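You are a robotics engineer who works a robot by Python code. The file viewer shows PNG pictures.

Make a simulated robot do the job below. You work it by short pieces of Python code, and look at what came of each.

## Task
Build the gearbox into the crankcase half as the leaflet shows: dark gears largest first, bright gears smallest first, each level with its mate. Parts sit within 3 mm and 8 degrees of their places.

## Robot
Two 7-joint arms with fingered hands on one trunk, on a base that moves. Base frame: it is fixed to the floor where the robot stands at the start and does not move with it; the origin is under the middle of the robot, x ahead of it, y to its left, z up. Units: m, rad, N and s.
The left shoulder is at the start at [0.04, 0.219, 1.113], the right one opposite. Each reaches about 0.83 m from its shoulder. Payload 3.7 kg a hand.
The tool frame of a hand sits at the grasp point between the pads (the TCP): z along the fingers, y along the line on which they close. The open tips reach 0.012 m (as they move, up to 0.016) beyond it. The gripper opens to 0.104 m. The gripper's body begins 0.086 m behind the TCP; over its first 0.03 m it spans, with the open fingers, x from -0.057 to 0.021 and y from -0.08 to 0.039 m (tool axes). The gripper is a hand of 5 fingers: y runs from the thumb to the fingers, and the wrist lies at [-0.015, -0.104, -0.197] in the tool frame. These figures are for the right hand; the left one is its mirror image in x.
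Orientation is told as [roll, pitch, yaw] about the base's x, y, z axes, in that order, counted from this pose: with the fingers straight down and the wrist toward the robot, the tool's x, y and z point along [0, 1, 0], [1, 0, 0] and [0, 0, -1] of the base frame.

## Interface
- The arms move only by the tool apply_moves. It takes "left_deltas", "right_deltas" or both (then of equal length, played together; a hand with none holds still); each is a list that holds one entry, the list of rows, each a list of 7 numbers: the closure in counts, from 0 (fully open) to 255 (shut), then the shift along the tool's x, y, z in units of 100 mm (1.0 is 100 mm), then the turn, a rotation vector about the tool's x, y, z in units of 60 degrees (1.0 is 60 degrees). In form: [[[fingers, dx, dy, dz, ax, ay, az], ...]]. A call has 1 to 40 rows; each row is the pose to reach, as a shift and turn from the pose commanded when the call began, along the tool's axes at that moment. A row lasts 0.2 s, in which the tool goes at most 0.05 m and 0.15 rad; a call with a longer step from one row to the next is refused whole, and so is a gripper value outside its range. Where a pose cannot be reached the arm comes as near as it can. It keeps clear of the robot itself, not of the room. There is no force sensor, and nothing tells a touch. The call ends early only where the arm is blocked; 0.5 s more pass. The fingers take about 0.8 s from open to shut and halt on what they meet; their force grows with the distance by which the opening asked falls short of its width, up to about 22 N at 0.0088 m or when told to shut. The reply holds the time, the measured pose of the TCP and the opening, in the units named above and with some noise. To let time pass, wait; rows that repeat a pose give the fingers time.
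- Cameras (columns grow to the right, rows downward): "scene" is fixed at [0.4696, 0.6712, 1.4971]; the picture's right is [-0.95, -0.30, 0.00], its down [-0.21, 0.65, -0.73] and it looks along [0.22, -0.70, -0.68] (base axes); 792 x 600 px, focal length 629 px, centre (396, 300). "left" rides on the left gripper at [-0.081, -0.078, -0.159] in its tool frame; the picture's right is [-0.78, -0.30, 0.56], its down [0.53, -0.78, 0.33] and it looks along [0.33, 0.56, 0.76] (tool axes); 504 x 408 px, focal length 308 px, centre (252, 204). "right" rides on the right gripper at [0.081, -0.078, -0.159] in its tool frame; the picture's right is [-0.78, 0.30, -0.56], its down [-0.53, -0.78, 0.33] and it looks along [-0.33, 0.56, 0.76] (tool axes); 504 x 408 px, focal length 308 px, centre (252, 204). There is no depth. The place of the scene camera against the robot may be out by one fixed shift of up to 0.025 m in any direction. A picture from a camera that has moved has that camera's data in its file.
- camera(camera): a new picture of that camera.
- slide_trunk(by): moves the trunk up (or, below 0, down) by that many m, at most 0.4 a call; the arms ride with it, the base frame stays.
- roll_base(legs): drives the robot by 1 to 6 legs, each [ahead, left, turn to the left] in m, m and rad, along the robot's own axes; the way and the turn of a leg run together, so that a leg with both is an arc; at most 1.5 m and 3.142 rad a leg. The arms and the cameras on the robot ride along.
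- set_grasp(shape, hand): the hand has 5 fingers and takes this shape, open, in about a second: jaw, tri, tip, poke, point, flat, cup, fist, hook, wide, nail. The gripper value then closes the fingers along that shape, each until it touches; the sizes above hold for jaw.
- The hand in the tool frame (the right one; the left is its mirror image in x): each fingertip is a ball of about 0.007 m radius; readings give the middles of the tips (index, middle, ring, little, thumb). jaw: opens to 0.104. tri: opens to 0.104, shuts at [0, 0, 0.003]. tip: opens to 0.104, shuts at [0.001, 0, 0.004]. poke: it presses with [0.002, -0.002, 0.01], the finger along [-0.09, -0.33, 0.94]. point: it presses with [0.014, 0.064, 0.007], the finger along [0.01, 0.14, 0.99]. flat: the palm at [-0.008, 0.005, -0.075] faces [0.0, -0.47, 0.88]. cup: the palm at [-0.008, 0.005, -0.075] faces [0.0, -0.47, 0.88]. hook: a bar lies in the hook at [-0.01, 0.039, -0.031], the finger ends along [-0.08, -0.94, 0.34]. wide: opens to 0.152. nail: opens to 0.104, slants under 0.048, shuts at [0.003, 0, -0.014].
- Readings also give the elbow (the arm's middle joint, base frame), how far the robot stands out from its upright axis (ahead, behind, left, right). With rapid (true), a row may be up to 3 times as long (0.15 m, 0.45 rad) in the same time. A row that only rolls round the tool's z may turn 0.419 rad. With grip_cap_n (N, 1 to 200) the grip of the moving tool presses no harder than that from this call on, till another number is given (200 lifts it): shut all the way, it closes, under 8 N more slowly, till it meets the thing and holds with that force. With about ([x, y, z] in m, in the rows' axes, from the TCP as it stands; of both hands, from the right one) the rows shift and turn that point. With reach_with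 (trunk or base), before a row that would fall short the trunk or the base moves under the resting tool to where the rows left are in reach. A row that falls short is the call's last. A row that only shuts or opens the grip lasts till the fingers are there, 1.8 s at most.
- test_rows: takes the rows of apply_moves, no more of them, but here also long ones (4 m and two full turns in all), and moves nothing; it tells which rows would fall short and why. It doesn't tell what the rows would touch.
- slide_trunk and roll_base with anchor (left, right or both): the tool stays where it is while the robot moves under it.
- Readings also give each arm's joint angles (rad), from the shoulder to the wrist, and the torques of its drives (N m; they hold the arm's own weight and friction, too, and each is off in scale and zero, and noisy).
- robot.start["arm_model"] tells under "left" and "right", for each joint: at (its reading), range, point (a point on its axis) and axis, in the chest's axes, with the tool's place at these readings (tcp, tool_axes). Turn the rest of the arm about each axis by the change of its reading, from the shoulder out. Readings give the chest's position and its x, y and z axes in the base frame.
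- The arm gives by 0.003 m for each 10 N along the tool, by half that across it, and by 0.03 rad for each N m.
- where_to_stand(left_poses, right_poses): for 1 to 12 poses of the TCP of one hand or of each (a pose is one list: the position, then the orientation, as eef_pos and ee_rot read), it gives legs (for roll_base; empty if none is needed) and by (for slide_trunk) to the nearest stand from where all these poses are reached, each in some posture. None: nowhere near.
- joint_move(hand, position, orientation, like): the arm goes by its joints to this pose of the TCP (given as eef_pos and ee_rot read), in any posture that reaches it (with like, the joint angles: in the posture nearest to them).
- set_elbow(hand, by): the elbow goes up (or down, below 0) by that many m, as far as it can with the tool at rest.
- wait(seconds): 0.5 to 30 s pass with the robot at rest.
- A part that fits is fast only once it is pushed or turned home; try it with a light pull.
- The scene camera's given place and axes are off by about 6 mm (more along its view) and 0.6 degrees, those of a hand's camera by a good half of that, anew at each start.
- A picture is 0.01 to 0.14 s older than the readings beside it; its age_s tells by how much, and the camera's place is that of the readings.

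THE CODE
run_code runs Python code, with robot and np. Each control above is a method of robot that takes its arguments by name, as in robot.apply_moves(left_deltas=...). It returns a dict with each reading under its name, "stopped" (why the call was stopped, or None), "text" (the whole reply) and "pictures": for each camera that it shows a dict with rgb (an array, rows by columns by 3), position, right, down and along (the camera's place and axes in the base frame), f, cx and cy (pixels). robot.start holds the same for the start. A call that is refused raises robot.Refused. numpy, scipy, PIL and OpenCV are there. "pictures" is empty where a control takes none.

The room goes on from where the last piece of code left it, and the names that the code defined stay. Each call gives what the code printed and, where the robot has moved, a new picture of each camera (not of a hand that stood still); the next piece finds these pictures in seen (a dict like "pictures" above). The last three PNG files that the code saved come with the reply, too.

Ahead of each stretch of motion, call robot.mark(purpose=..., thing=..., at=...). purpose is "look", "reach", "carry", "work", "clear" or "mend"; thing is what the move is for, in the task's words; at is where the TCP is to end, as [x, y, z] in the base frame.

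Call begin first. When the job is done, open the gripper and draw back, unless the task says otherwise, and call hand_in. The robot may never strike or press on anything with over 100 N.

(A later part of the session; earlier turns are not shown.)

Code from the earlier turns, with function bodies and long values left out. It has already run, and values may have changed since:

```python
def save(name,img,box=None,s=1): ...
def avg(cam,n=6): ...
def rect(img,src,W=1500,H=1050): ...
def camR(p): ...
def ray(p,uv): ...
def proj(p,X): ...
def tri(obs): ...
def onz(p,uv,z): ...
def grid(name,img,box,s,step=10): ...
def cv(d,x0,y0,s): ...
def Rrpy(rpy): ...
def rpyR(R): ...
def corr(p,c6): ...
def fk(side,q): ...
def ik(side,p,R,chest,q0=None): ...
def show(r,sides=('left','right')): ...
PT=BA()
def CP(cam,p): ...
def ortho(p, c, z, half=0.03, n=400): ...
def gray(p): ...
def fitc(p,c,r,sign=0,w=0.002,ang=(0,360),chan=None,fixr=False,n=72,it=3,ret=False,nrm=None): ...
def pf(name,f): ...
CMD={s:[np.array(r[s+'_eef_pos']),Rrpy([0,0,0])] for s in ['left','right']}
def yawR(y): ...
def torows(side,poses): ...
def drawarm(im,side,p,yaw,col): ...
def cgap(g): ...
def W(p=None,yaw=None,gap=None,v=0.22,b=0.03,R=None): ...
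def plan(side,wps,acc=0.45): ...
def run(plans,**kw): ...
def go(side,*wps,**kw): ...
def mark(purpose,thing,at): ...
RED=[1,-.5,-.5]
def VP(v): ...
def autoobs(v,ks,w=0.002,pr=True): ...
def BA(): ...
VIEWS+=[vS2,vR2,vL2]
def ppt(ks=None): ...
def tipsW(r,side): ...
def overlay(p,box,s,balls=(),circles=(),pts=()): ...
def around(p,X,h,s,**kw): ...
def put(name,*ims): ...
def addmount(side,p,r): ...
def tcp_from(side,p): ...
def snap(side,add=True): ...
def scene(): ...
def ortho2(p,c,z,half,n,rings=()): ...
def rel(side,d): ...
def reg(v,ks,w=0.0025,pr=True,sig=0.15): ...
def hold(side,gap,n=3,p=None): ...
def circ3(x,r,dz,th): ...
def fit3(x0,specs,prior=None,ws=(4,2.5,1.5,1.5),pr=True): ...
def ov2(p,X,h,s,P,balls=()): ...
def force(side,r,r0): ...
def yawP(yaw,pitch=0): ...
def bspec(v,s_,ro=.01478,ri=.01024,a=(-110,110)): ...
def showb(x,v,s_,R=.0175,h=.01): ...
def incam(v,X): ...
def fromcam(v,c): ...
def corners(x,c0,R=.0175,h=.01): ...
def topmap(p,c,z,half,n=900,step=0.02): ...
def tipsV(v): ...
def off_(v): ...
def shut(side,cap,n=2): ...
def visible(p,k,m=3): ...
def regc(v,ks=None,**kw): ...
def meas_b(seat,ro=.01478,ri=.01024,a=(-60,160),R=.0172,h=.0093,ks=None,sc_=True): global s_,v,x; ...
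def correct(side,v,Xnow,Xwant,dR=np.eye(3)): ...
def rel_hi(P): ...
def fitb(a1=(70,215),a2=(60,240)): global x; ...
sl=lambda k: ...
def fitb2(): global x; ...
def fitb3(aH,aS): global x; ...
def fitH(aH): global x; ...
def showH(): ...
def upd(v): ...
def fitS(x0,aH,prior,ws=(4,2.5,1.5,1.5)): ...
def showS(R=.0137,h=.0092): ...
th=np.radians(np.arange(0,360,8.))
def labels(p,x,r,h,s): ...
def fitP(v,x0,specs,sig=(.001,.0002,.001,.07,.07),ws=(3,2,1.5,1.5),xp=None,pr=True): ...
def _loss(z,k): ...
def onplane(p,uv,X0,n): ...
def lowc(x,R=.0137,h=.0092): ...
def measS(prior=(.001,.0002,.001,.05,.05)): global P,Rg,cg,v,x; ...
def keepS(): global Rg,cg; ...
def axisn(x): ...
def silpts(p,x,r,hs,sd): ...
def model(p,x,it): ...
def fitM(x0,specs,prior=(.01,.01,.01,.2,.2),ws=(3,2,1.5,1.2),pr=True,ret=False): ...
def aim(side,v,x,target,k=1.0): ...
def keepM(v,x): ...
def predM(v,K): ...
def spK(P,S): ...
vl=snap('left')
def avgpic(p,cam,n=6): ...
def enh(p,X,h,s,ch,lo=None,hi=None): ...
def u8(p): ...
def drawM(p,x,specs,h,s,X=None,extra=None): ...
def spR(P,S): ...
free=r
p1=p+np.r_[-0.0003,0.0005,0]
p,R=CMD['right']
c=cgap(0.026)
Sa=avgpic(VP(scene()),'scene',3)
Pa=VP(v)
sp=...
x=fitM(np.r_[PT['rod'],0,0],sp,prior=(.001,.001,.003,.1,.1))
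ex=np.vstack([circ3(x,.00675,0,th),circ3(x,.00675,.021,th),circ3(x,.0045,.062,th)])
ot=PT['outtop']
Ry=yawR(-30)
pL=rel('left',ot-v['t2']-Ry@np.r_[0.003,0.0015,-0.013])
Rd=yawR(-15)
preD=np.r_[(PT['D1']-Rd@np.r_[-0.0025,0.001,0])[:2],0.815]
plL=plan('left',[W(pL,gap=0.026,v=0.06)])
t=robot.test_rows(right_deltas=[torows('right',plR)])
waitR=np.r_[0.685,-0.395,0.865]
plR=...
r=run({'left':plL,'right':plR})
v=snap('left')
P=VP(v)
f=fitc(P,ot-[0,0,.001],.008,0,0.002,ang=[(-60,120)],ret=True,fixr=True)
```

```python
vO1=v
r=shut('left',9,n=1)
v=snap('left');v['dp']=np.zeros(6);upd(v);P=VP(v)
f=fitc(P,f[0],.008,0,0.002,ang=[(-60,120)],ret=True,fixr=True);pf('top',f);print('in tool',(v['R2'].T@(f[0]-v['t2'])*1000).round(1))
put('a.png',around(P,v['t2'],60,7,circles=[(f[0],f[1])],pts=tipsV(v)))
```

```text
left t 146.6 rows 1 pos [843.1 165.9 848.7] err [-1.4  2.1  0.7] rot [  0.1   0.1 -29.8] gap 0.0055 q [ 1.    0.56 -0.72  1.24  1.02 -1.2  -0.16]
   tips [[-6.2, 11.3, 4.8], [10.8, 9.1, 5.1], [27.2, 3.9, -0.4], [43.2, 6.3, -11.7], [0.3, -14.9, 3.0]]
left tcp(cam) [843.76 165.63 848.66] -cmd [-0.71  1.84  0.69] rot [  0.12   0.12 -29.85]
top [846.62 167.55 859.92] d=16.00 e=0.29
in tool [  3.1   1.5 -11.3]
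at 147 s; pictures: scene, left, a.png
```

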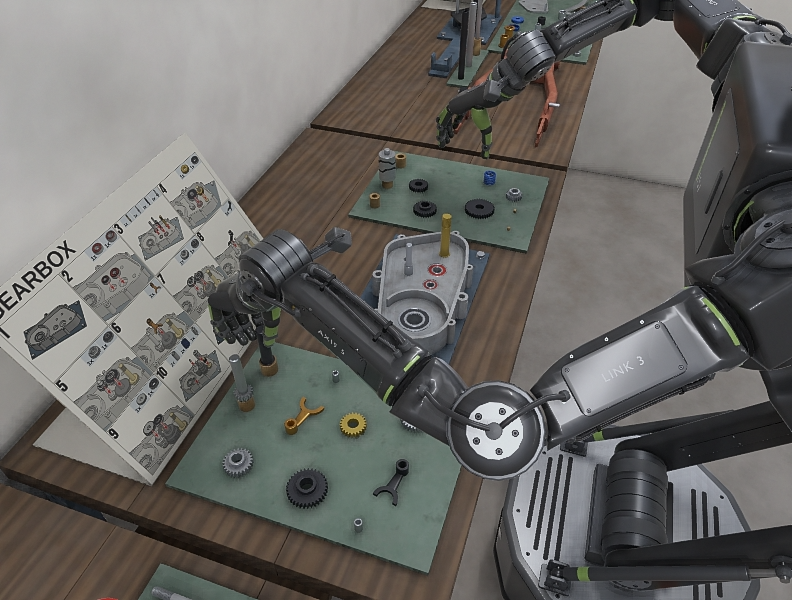

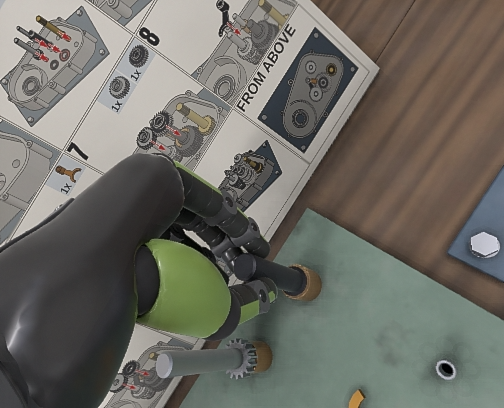

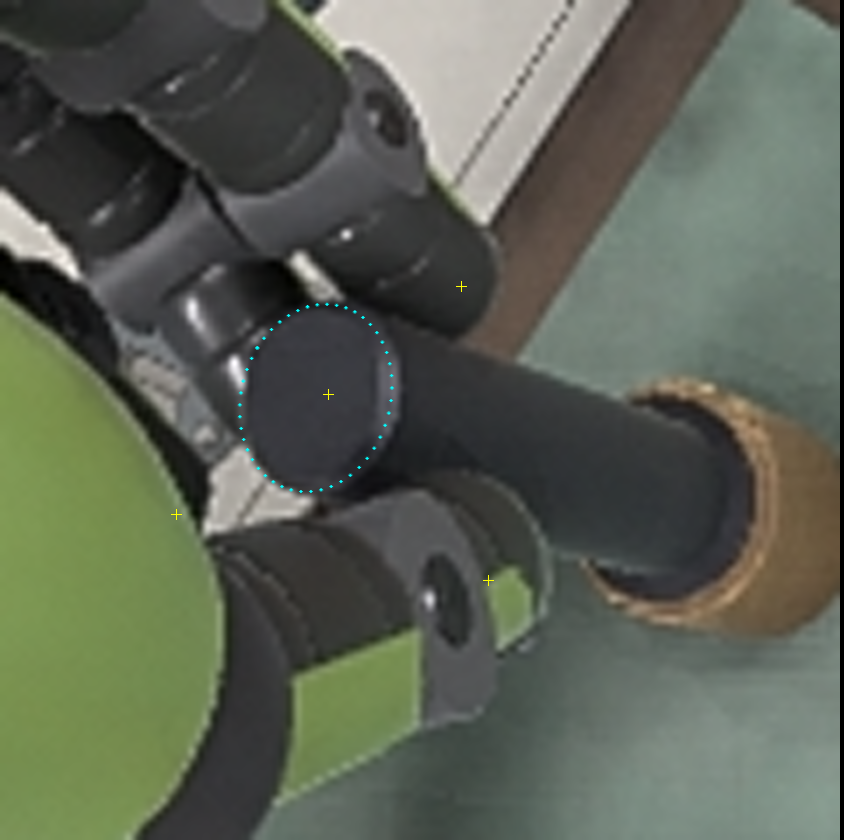

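```python
R0=yawR(0)
tg=np.r_[(PT['boutR']-R0@np.r_[0.003,0.001,0])[:2]-np.r_[-0.0005,0.001],0.8815]
pl=plan('left',[W(rel('left',[0,0,0.035]),v=0.07,b=0.008),W((0.82,0.145,0.912),v=0.18,b=0.02),W((0.675,-0.03,0.912),yaw=-4,v=0.22,b=0.05),W(tg+np.r_[0,0.008,0.022],yaw=0,v=0.18,b=0.015),W(tg,v=0.08)])
t=robot.test_rows(left_deltas=[torows('left',pl)]);print(t['text'][:300],len(pl))
assert 'every row is in reach' in t['text']
mark('carry','dark output shaft',np.r_[tg[:2],0.849])
r=run({'left':pl});free=r;print(r['left_elbow'])
v=snap('left');s_=scene();S=VP(s_);P=VP(v)
hole=circ3(np.r_[PT['boutR'][:2],.7938,0,0],.0075,0,th)
put('a.png',ov2(P,PT['sout']+[0,0,.025],60,7,hole),ov2(S,PT['sout']+[0,0,.035],35,12,hole))
```

```text
every row is in reach
left fingertips at the last pose, as now bent (base frame): [[0.67, -0.118, 0.877], [0.668, -0.101, 0.877], [0.663, -0.085, 0.882], [0.665, -0.069, 0.894], [0.644, -0.112, 0.879]] 14
left t 149.8 rows 14 pos [ 659.7 -113.   882.5] err [-0.   0.3  1. ] rot [ 0.2  0.2 -0.1] gap 0.0047 q [ 1.13  0.12 -1.24  1.84  0.52 -1.86  1.35]
   tips [[-6.2, 11.3, 4.8], [11.1, 9.5, 3.9], [26.4, 2.9, -0.8], [43.0, 4.4, -12.0], [-0.5, -14.4, 3.7]]
[0.538, 0.1815, 0.984]
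left tcp(cam) [ 659.76 -112.42  881.98] -cmd [0.05 0.85 0.48] rot [ 0.28  0.26 -0.12]
at 150 s; pictures: scene, left, a.png
```

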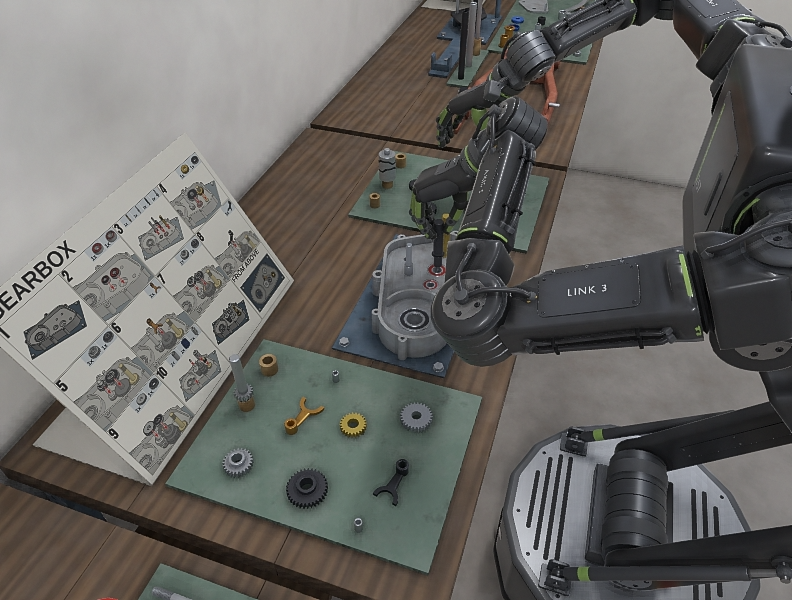

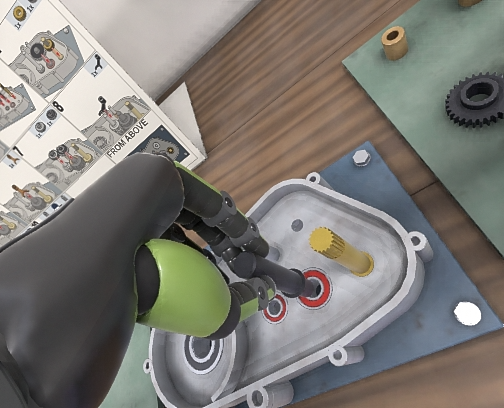

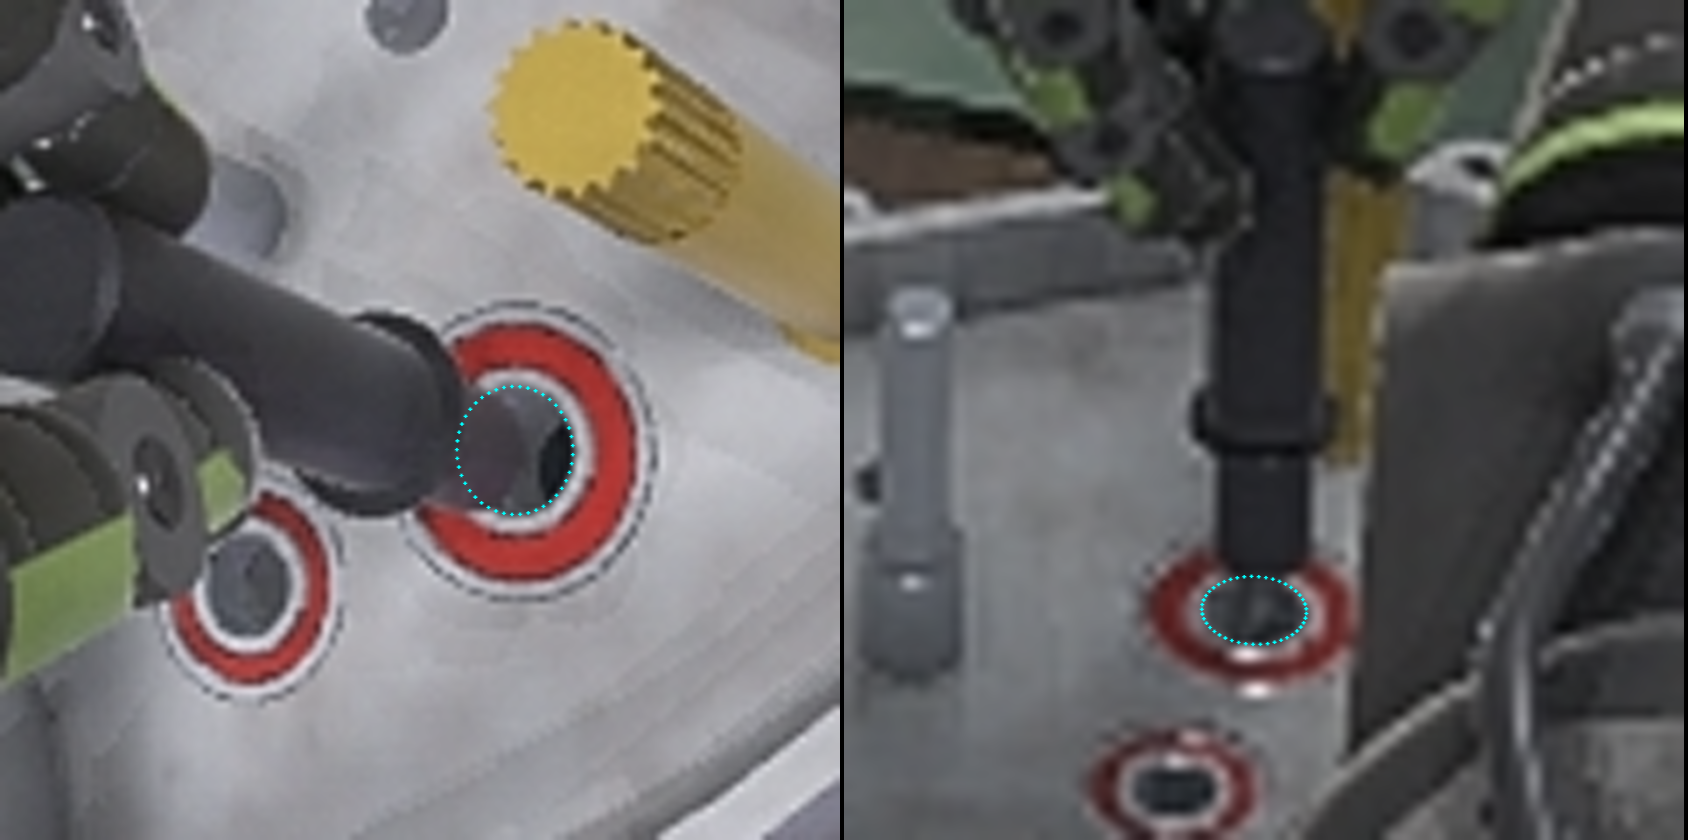

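```python
reg(v,['drum','a','b','c','dnear']);P=VP(v)
put('b.png',*[around(P,PT[k],16,10,pts=[PT[k]]) for k in ['FR','NR','mR1','D3']])
for k in ['FR','NR','mR1','D3']: print(k,proj(P,PT[k]).round(1),proj(P,PT[k]).round()-16)
f=fitc(P,PT['boutR'],.01455,-1,0.002,chan=RED,ang=[(-170,30)]);pf('boutR',f);print((f[0]-PT['boutR'])*1000)
f=fitc(P,PT['binR'],.01125,-1,0.002,chan=RED,ang=[(-220,-30)]);pf('binR',f);print((f[0]-PT['binR'])*1000)
def spO(P,S): return [(P,('a',.007,.0007,-80,80),1,None),(P,('s',.008,.03,.058,1),1,None),(P,('s',.008,.03,.058,-1),1,None),(P,('a',.0078,.0885,-70,70),0,None),
  (S,('s',.008,.03,.05,1),1,None),(S,('s',.008,.03,.05,-1),1,None),(S,('s',.007,.006,.017,1),1,None),(S,('s',.007,.006,.017,-1),1,None)]
sp=spO(P,S)
x=fitM(np.r_[PT['boutR'][:2]+[-0.002,0.0],v['t2'][2]-.0768,0,0.03],sp,prior=(.005,.005,.001,.2,.2),ws=(3,2.5,2,1.5));print('off',((x[:3]-PT['boutR'])*1000).round(2))
put('a.png',drawM(P,x,sp,50,8,X=x[:3]+[0,0,.04],extra=hole),drawM(S,x,sp,28,14,X=x[:3]+[0,0,.025],extra=hole))
```

```text
reg ['drum', 'a', 'b', 'c', 'dnear'] res px [-0.17 -0.04  0.06 -0.09  0.06  0.22 -0.06 -0.18  0.09  0.1 ] 
  tcp [ 659.52 -112.48  882.02] -cmd [-0.18  0.79  0.52] [ 0.31  0.23 -0.17]
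FR [360.2 157. ] [344. 141.]
NR [467.1 313. ] [451. 297.]
mR1 [341.3  61.8] [325.  46.]
D3 [478.9  91.9] [463.  76.]
boutR [ 660.   -109.14  793.14] d=29.78 e=0.06
[-0.20555051  0.12792405  0.        ]
binR [660.87 -69.2  793.14] d=22.51 e=0.06
[-0.23398344 -0.05916653  0.        ]
c [ 659.16 -108.06  804.17] tilt deg [1.6 1.8] res ['-0.05/21', '-0.05/18', '-0.17/15', '-0.08/17', '0.13/12', '-0.03/13', '0.10/7', '0.20/7']
off [-1.04  1.21 11.03]
at 150 s; pictures: b.png, a.png
```

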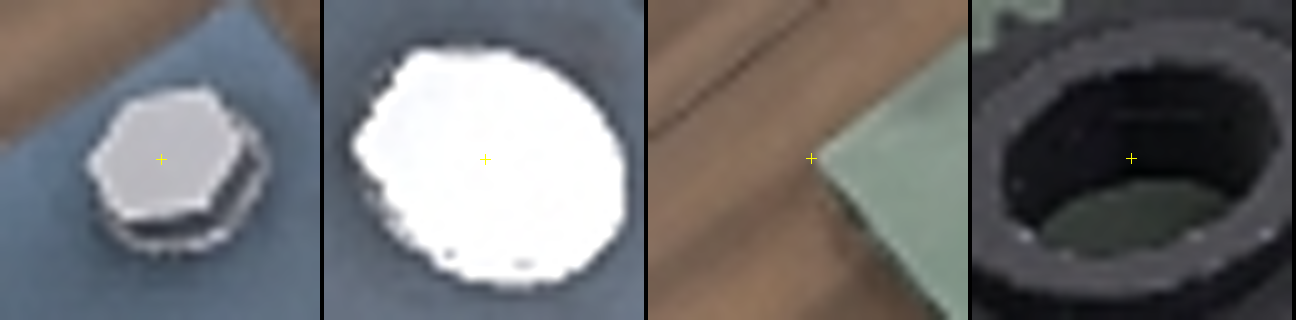

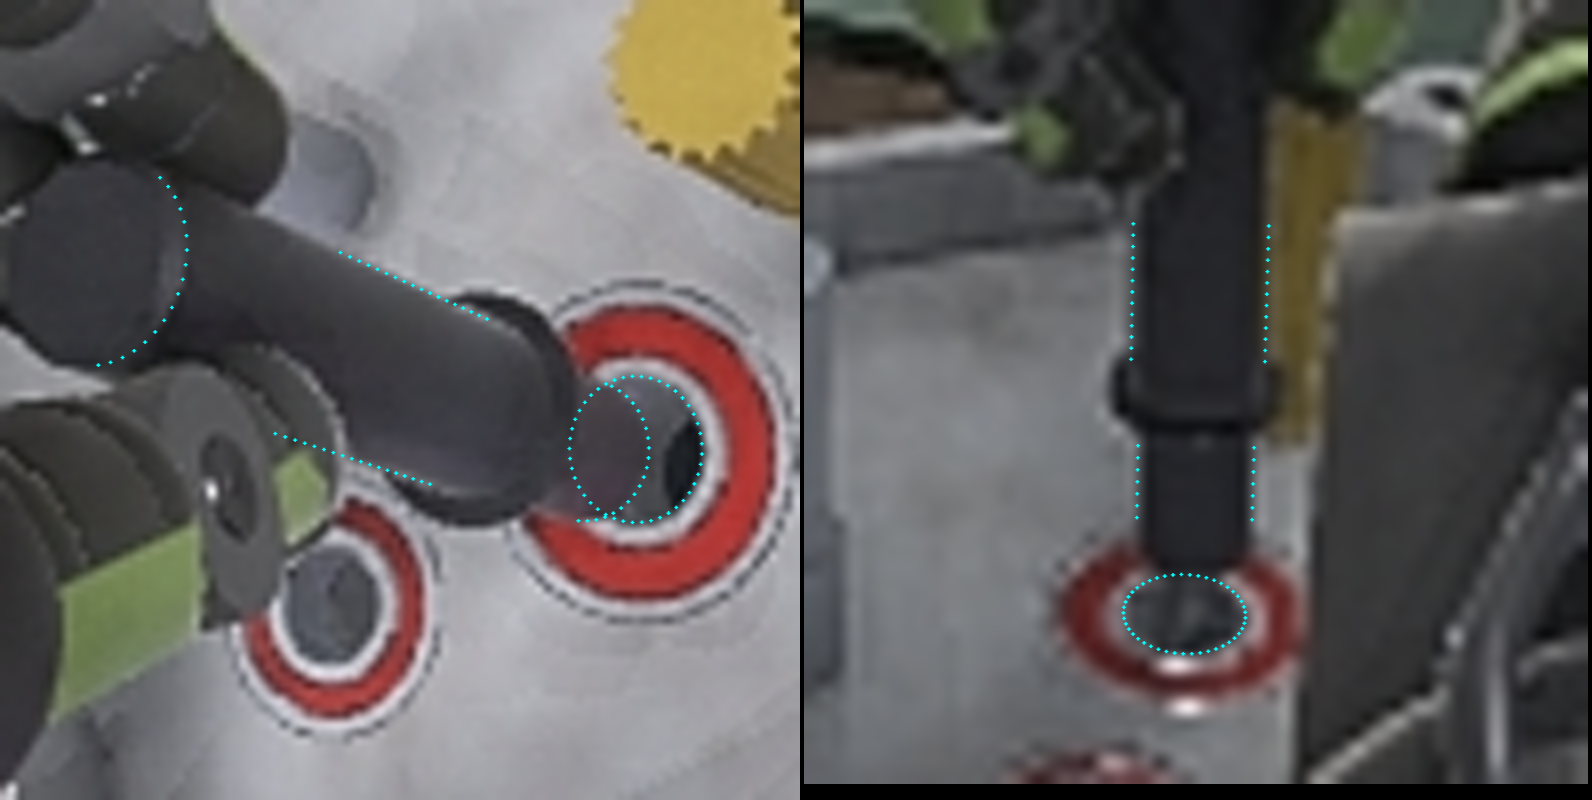

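```python
v['obs'].update(FR=np.array([360.6,156.5]),mR1=np.array([341.9,61.7]));vOc=v;VIEWS.append(v)
K=keepM(v,x);c0=np.r_[PT['boutR'][:2]+[-0.0001,0.0001],.7938]
p,R=aim('left',v,x,c0+np.r_[0,0,0.0025])
r=go('left',W(p,R=R,v=0.04));free=r
LF=['drum','a','b','c','dnear']
v=snap('left');S=VP(scene());regc(v,LF);P=VP(v)
sp=spO(P,S);x0=predM(v,K);print('pred',((x0[:3]-c0)*1000).round(2))
x=fitM(x0,sp,prior=(.003,.003,.0005,.1,.1),ws=(2.5,2,1.5));print('off',((x[:3]-c0)*1000).round(2))
put('a.png',drawM(P,x,sp,50,8,X=x[:3]+[0,0,.04],extra=hole),drawM(S,x,sp,28,14,X=x[:3]+[0,0,.025],extra=hole))
```

```text
left t 150.7 rows 3 pos [ 657.9 -110.7  873.8] err [-0.3  1.6  0.1] rot [-1.4 -1.9 -0.1] gap 0.0047 q [ 1.16  0.16 -1.31  1.88  0.52 -1.8   1.43]
   tips [[-6.2, 11.3, 4.8], [11.1, 9.5, 3.9], [26.4, 2.9, -0.8], [43.0, 4.4, -12.0], [-0.5, -14.4, 3.7]]
left tcp(cam) [ 656.51 -111.47  874.52] -cmd [-1.65  0.8   0.83] rot [-1.31 -1.78 -0.19]
reg ['drum', 'a', 'b', 'c'] res px [-0.17  0.09  0.13 -0.15 -0.05  0.22  0.08 -0.15] 
  tcp [ 657.21 -111.21  873.69] -cmd [-0.95  1.06 -0.  ] [-1.23 -1.83 -0.32]
pred [-0.65  0.18  2.08]
c [ 658.99 -110.32  794.95] tilt deg [-1.3  0.2] res ['-0.35/21', '0.10/17', '-0.06/16', '-0.24/16', '0.49/13', '-0.11/12', '0.42/6', '-0.20/7']
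off [-1.11 -1.15  1.15]
at 151 s; pictures: scene, left, a.png
```

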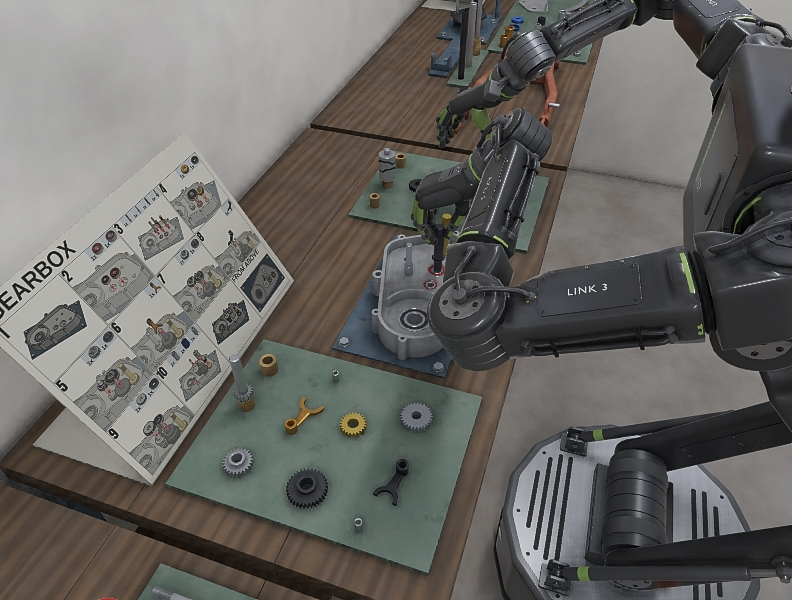

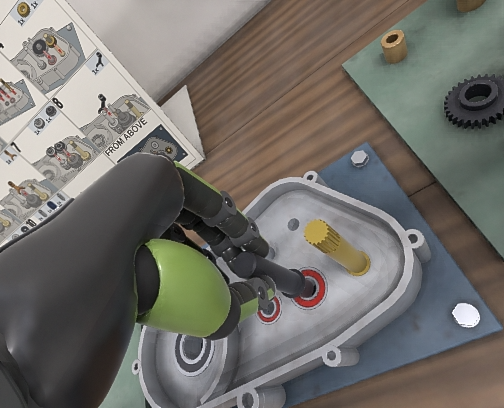

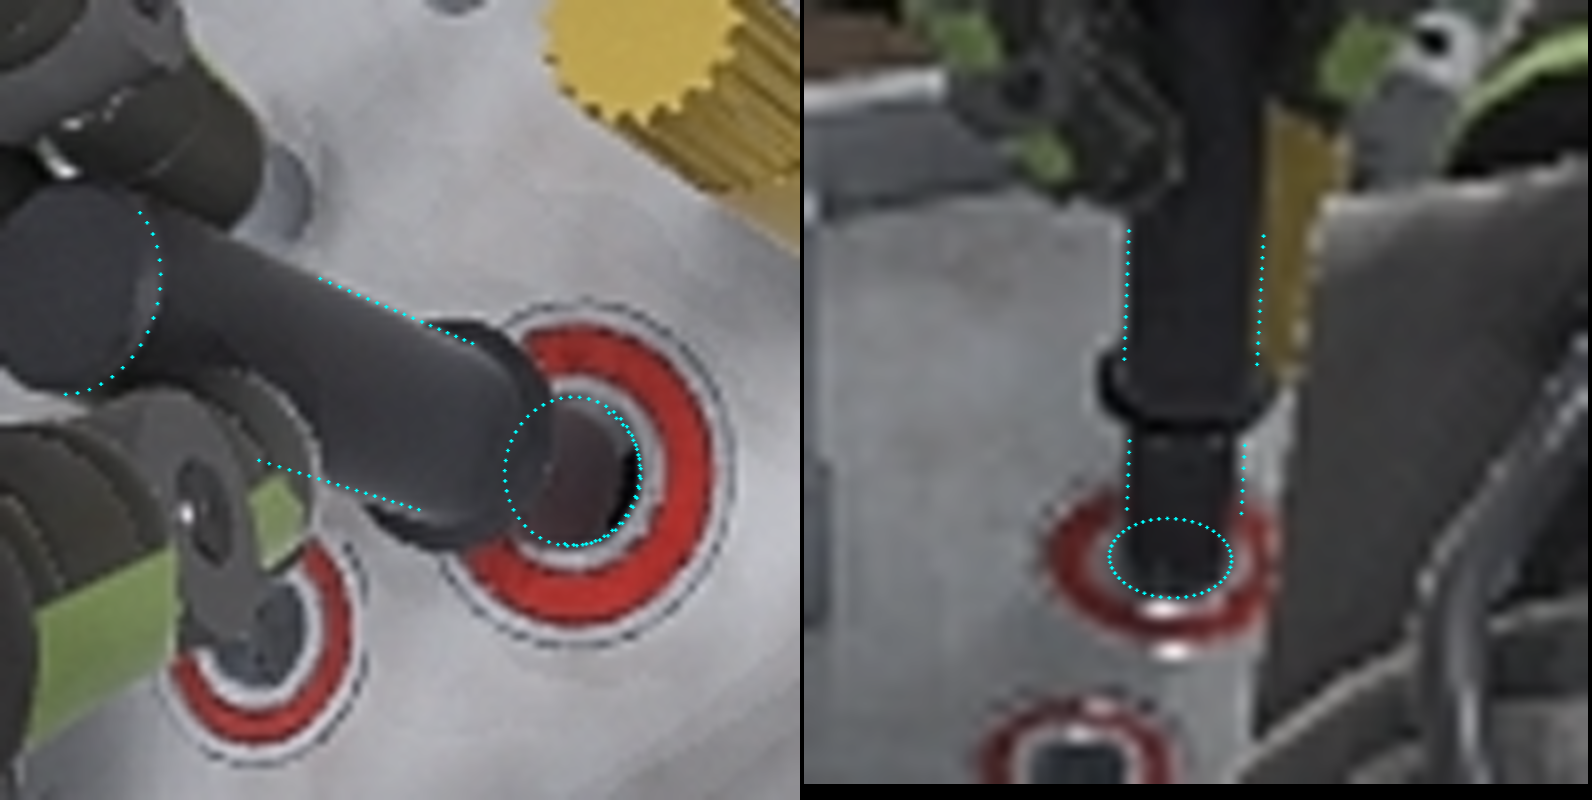

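```python
p,R=CMD['left'];p1=p+np.r_[0.0008,-0.0001,0]
r=run({'left':[(p1-[0,0,d],R,255) for d in (.0005,.002,.005,.008)]});print('F',force('left',r,free).round(1))
v=snap('left');S=VP(scene());regc(v,LF);P=VP(v)
sp=spO(P,S);x0=predM(v,K);print('pred',((x0[:3]-c0)*1000).round(2))
put('a.png',drawM(P,x0,sp,50,8,X=x0[:3]+[0,0,.04],extra=hole),drawM(S,x0,sp,28,14,X=x0[:3]+[0,0,.025],extra=hole))
```

```text
left t 151.8 rows 4 pos [ 658.4 -111.4  866.8] err [-0.6  1.   1.1] rot [-1.4 -1.9 -0.1] gap 0.0047 q [ 1.14  0.16 -1.32  1.87  0.51 -1.79  1.43]
   tips [[-6.2, 11.3, 4.8], [11.1, 9.5, 3.9], [26.4, 2.9, -0.8], [43.0, 4.4, -12.0], [-0.5, -14.4, 3.7]]
F [ 0.6 -0.1  0.4]
left tcp(cam) [ 658.13 -111.54  866.96] -cmd [-0.83  0.83  1.26] rot [-1.34 -1.85 -0.05]
reg ['drum', 'a', 'b', 'c'] res px [-0.11 -0.01  0.09 -0.04  0.    0.11  0.02 -0.07] 
  tcp [ 658.49 -111.86  866.69] -cmd [-0.47  0.5   0.99] [-1.32 -1.89 -0.19]
pred [ 0.66 -0.6  -4.9 ]
at 152 s; pictures: scene, left, a.png
```

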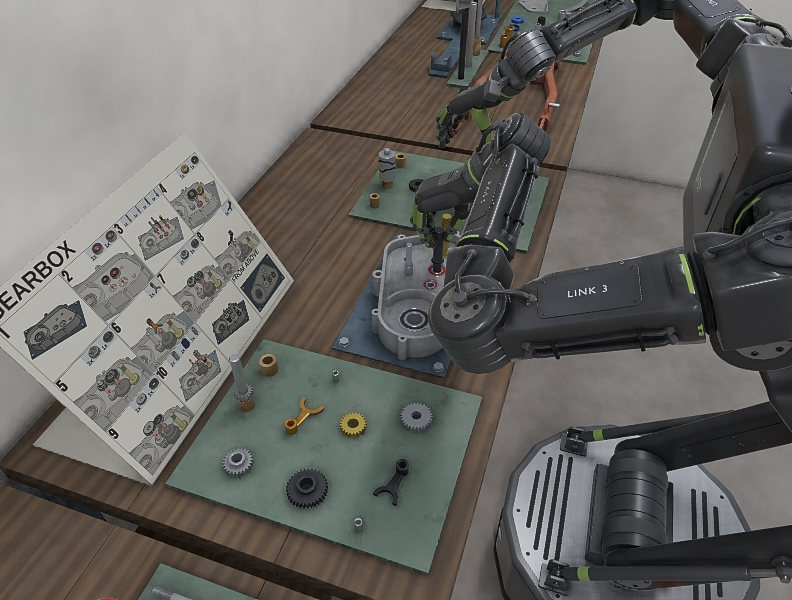

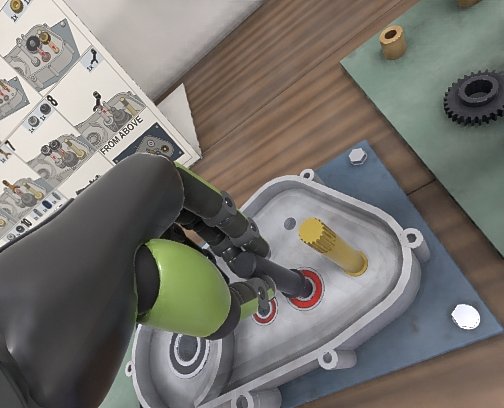

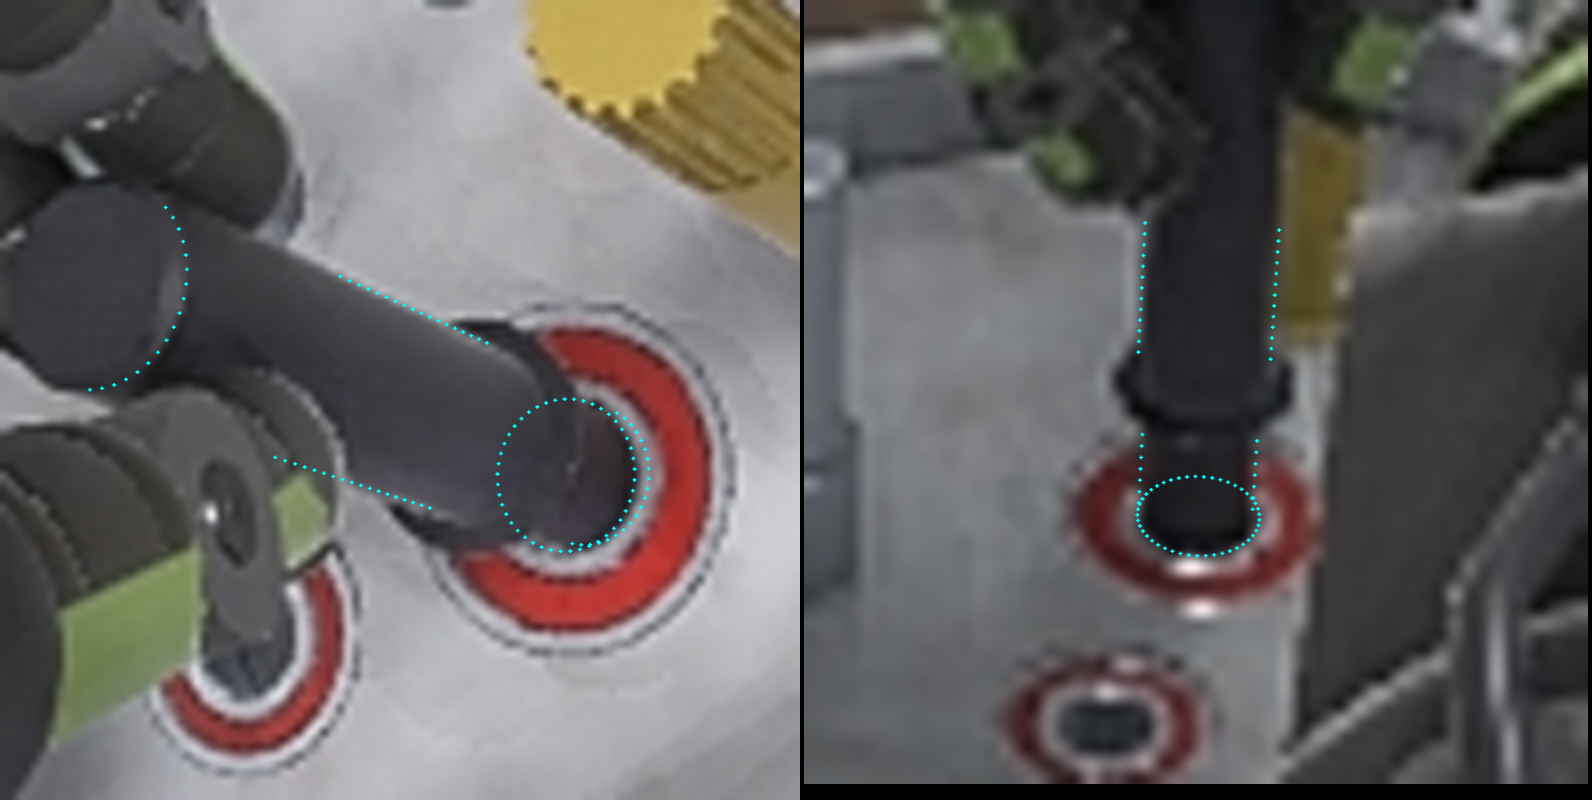

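```python
p,R=CMD['left'];p1=p+np.r_[-0.0003,0.0003,0]
r=run({'left':[(p1-[0,0,d],R,255) for d in (.005,.011,.015,.0175)]});print('F',force('left',r,free).round(1))
v=snap('left');regc(v,LF);print('pred',((predM(v,K)[:3]-c0)*1000).round(2));P=VP(v)
put('b.png',around(P,c0+[0,0,.02],50,8))
p,R=CMD['left'];c=cgap(0.025)
mark('clear','dark output shaft',p+np.r_[0,0,0.04])
r=run({'left':[(p,R,c),(p,R,c)]})
it_=PT['intop'];Ry=yawR(-20)
preL=np.r_[(it_-Ry@np.r_[0.003,0.0015,0])[:2]-np.r_[-0.001,0.0015],0.901]
mark('reach','bright input shaft',np.r_[preL[:2],0.861])
r=go('left',W(p+[0,0.001,0.036],v=0.1,b=0.01),W((0.69,-0.03,0.915),v=0.22,b=0.04),W((0.825,0.21,0.92),yaw=-19,v=0.25,b=0.03),W(preL,yaw=-20,v=0.12))
v=snap('left');v['dp']=np.zeros(6);upd(v);P=VP(v);S=VP(scene())
f=fitc(P,it_-[0,0,.001],.0063,0,0.002,ang=[(-50,130)],ret=True);pf('top',f);print('in tool',(v['R2'].T@(f[0]-v['t2'])*1000).round(1))
put('a.png',around(P,it_-[0,0,.03],50,8,circles=[(f[0],f[1])]),around(S,c0+[0,0,.03],40,10))
```

```text
left t 153.0 rows 4 pos [ 657.4 -111.1  849.3] err [-1.3  1.   1.1] rot [-1.4 -1.9 -0.1] gap 0.0047 q [ 1.12  0.17 -1.35  1.87  0.48 -1.76  1.44]
   tips [[-6.2, 11.3, 4.8], [11.1, 9.5, 3.9], [26.4, 2.9, -0.8], [43.0, 4.4, -12.0], [0.2, -13.1, 2.7]]
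F [0.4 0.2 1. ]
left tcp(cam) [ 657.27 -112.64  848.06] -cmd [-1.39 -0.57 -0.13] rot [-1.22 -1.79 -0.07]
reg ['drum', 'a', 'b', 'c'] res px [-0.13  0.01  0.14 -0.29 -0.09  0.15  0.07  0.02] 
  tcp [ 657.52 -112.26  848.82] -cmd [-1.14 -0.19  0.63] [-1.12 -1.9  -0.23]
pred [ -0.31  -0.86 -22.88]
left t 154.4 rows 2 pos [ 657.9 -111.   849.2] err [-0.8  1.1  1. ] rot [-1.4 -1.9 -0.1] gap 0.0248 q [ 1.12  0.17 -1.34  1.86  0.48 -1.76  1.44]
   tips [[-6.3, 19.9, 5.0], [11.6, 20.1, 3.7], [27.2, 20.1, 0.4], [42.2, 21.6, -11.7], [0.2, -21.2, 3.3]]
left t 157.4 rows 13 pos [842.5 236.5 903.4] err [-3.1  3.3  2.4] rot [ -0.2  -0.1 -19.6] gap 0.0244 q [ 1.24  0.79 -1.02  1.26  1.23 -1.14  0.03]
   tips [[-6.3, 19.9, 5.0], [11.6, 20.1, 3.7], [27.2, 20.1, 0.4], [42.2, 21.6, -11.7], [0.4, -20.3, 3.6]]
left tcp(cam) [842.64 236.81 903.57] -cmd [-2.93  3.62  2.57] rot [ -0.22  -0.04 -19.78]
top [847.01 238.27 873.47] d=13.77 e=0.07
in tool [ 3.   3.6 30.1]
at 157 s; pictures: scene, left, b.png, a.png
```

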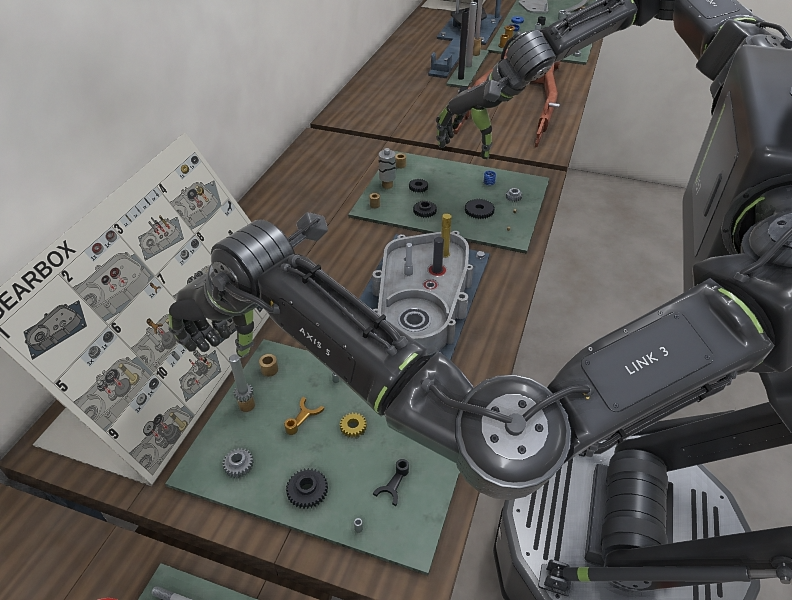

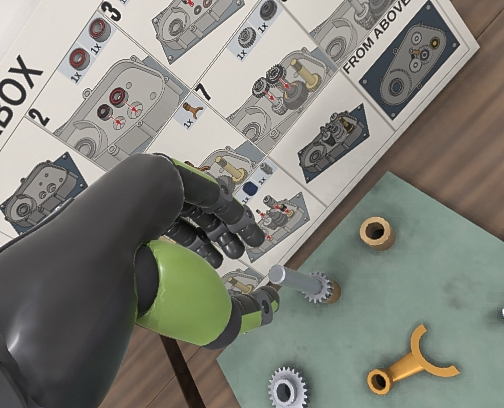

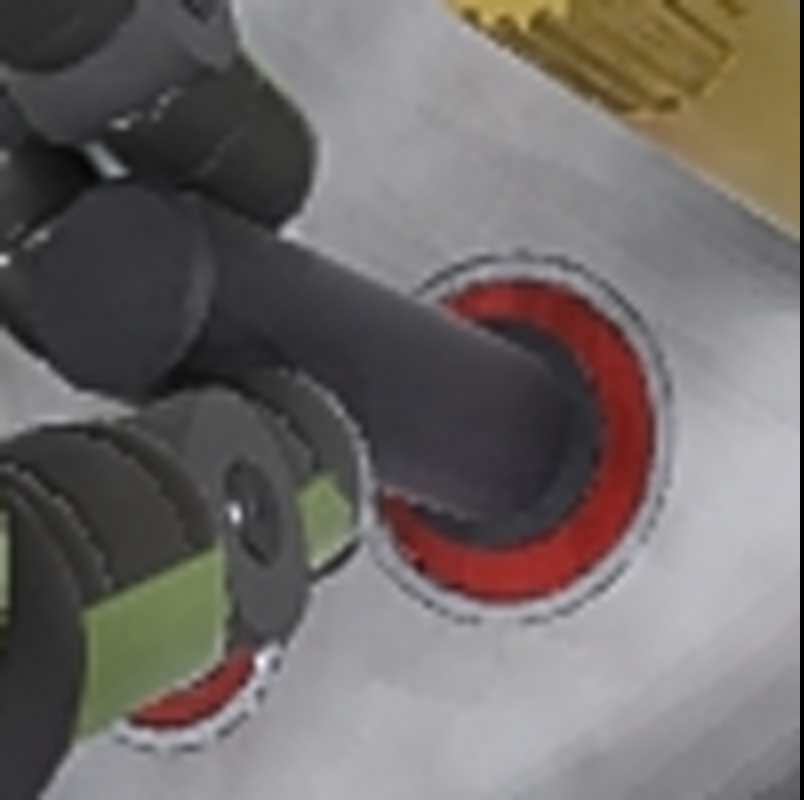

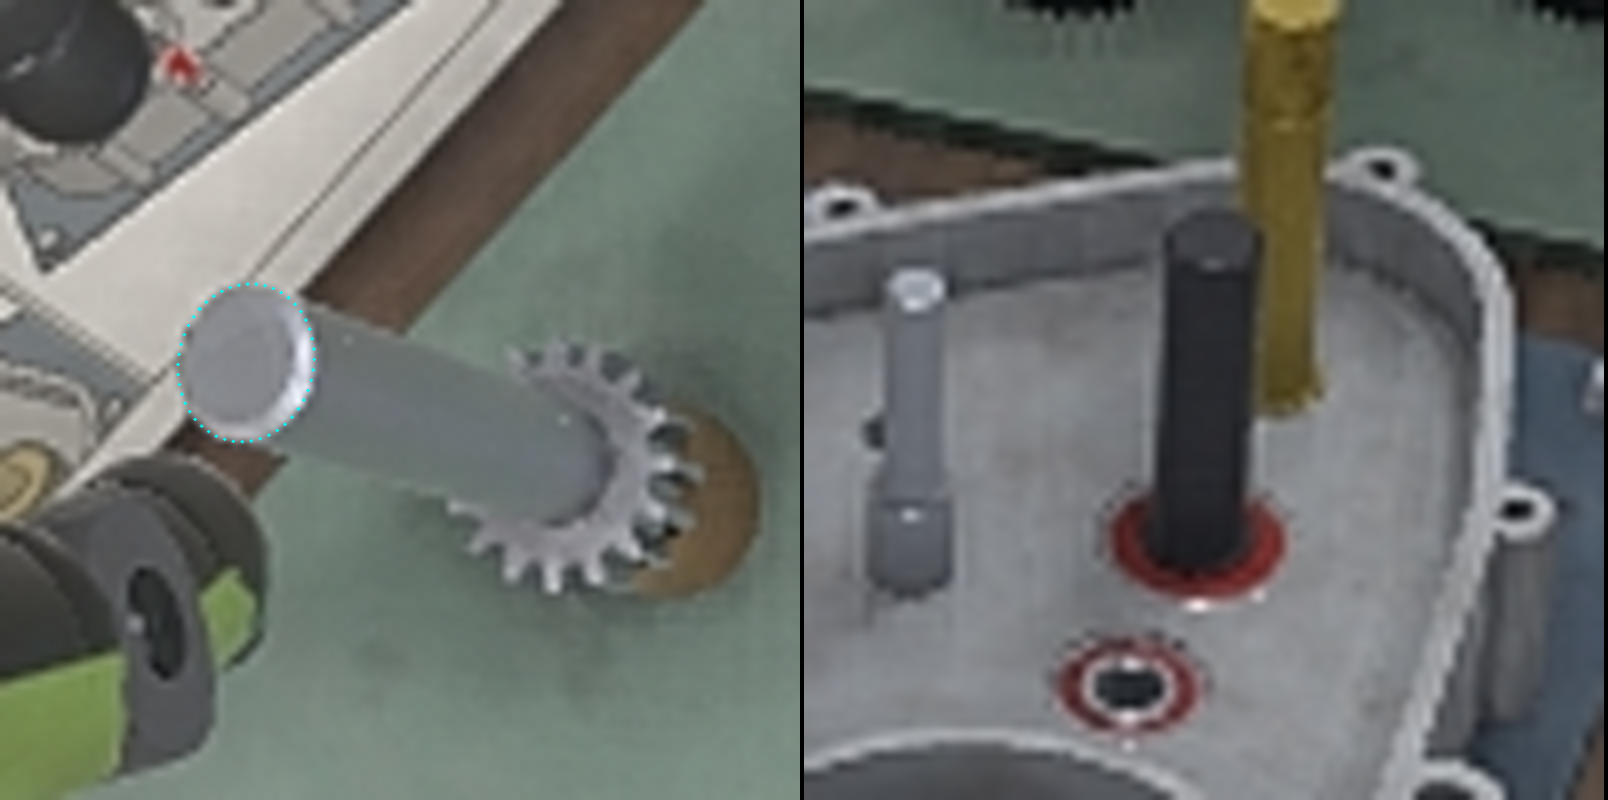

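```python
v['obs']['intop']=proj(P,f[0]+[0,0,.001]);vI0=v
r=go('left',W(np.r_[0.8464,0.2328,0.8605],gap=0.023,v=0.07))
v=snap('left');v['dp']=np.zeros(6);upd(v);P=VP(v)
f=fitc(P,f[0],.0068,0,0.002,ang=[(-50,130)],ret=True,fixr=True);pf('top',f);print('in tool',(v['R2'].T@(f[0]-v['t2'])*1000).round(1))
put('a.png',around(P,v['t2'],60,7,circles=[(f[0],f[1])],pts=tipsV(v)))
```

```text
left t 158.7 rows 4 pos [845.4 235.3 861.1] err [-1.   2.5  0.6] rot [ -0.1  -0.2 -19.6] gap 0.0221 q [ 1.16  0.77 -1.02  1.24  1.2  -1.06  0.02]
   tips [[-6.3, 19.0, 4.0], [11.3, 18.6, 4.1], [26.7, 18.6, -0.4], [42.5, 21.4, -11.9], [0.9, -19.7, 2.4]]
left tcp(cam) [845.12 236.39 861.96] -cmd [-1.28  3.59  1.46] rot [ -0.2   -0.08 -19.72]
top [848.32 238.91 873.47] d=13.60 e=0.17
in tool [  3.4   2.2 -11.5]
at 159 s; pictures: scene, left, a.png
```

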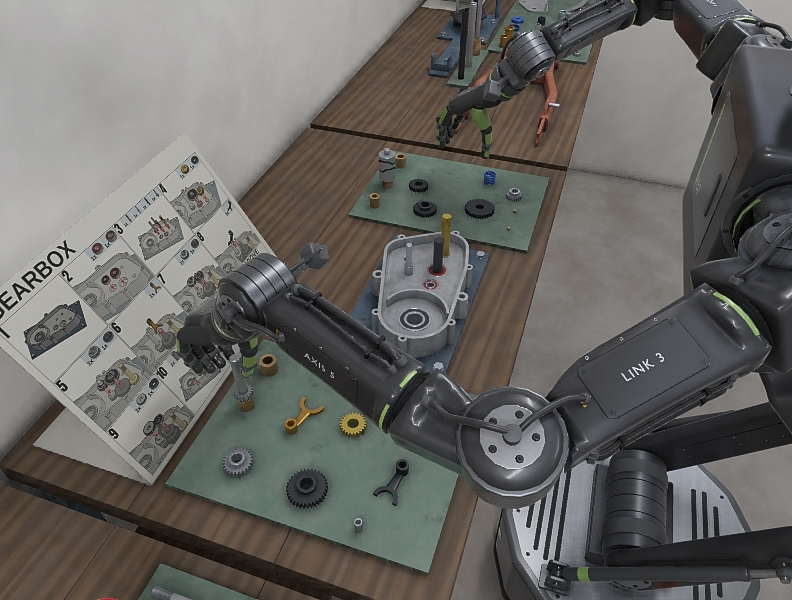

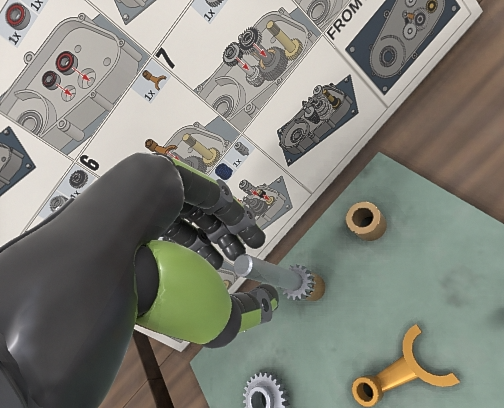

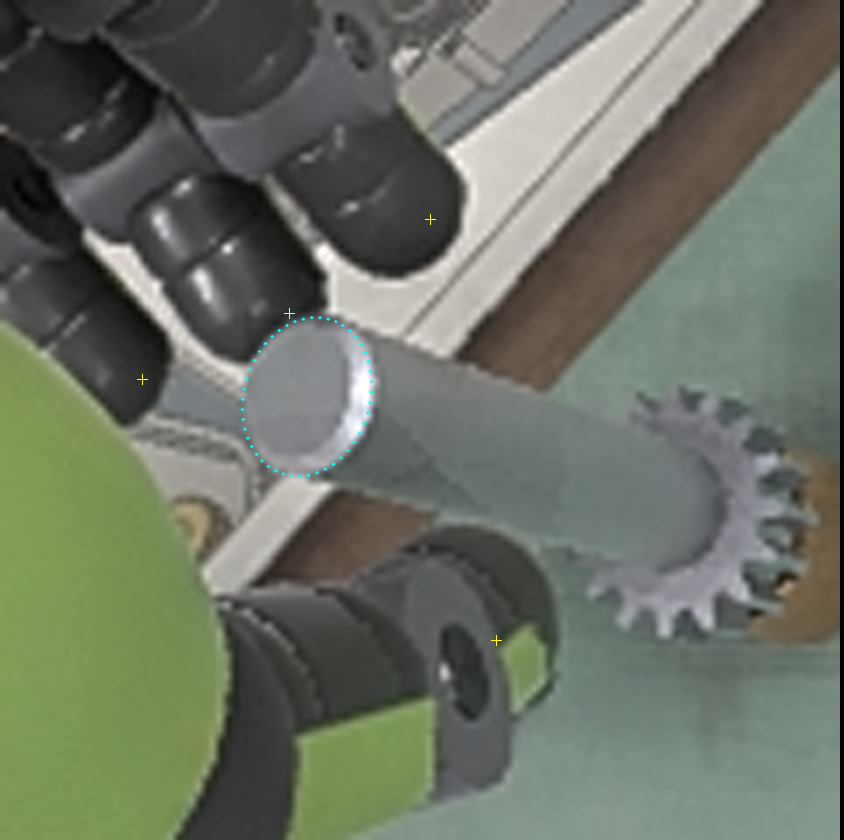

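```python
r=shut('left',8,n=1)
print(r['left_fingertips'])
R0=yawR(-25);c0=np.r_[PT['binR'][:2]+[-0.0001,0.0],.7938]
tg=np.r_[(c0-R0@np.r_[0.003,0.001,0])[:2]-np.r_[-0.0005,0.001],0.8945]
pl=plan('left',[W(rel('left',[0,0,0.035]),v=0.07,b=0.008),W((0.82,0.21,0.924),v=0.18,b=0.02),W((0.675,0.0,0.924),yaw=-25,v=0.22,b=0.05),W(tg+np.r_[0,0.008,0.02],v=0.18,b=0.015),W(tg,v=0.08)])
mark('carry','bright input shaft',np.r_[tg[:2],0.861])
r=run({'left':pl});free=r;print(r['left_elbow'])
v=snap('left');s_=scene();S=VP(s_);P=VP(v)
hole=circ3(np.r_[c0,0,0],.006,0,th)
put('a.png',ov2(P,c0+[0,0,.025],60,7,hole),ov2(S,c0+[0,0,.035],35,12,hole))
```

```text
left t 159.8 rows 1 pos [845.4 235.3 860.8] err [-1.   2.5  0.3] rot [ -0.1  -0.2 -19.6] gap 0.0054 q [ 1.16  0.77 -1.02  1.24  1.2  -1.06  0.02]
   tips [[-5.5, 11.5, 4.2], [11.6, 9.6, 4.1], [26.4, 4.3, 0.5], [43.1, 6.4, -11.8], [0.3, -11.4, 3.1]]
[[-0.0055, 0.0115, 0.0042], [0.0116, 0.0096, 0.0041], [0.0264, 0.0043, 0.0005], [0.0431, 0.0064, -0.0118], [0.0003, -0.0114, 0.0031]]
left t 163.4 rows 15 pos [659.  -73.2 894.4] err [-0.3 -0.8 -0.1] rot [ -0.2   0.1 -49.8] gap 0.0036 q [ 1.2   0.48 -1.2   1.92  1.03 -1.28  0.48]
   tips [[-6.4, 10.2, 5.2], [11.6, 9.6, 4.1], [27.1, 4.0, -0.2], [43.1, 6.4, -11.8], [1.2, -10.3, 2.5]]
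[0.5192, 0.2892, 1.014]
left tcp(cam) [657.96 -72.14 895.95] -cmd [-1.37  0.3   1.45] rot [ -0.18   0.08 -26.61]
at 163 s; pictures: scene, left, a.png
```

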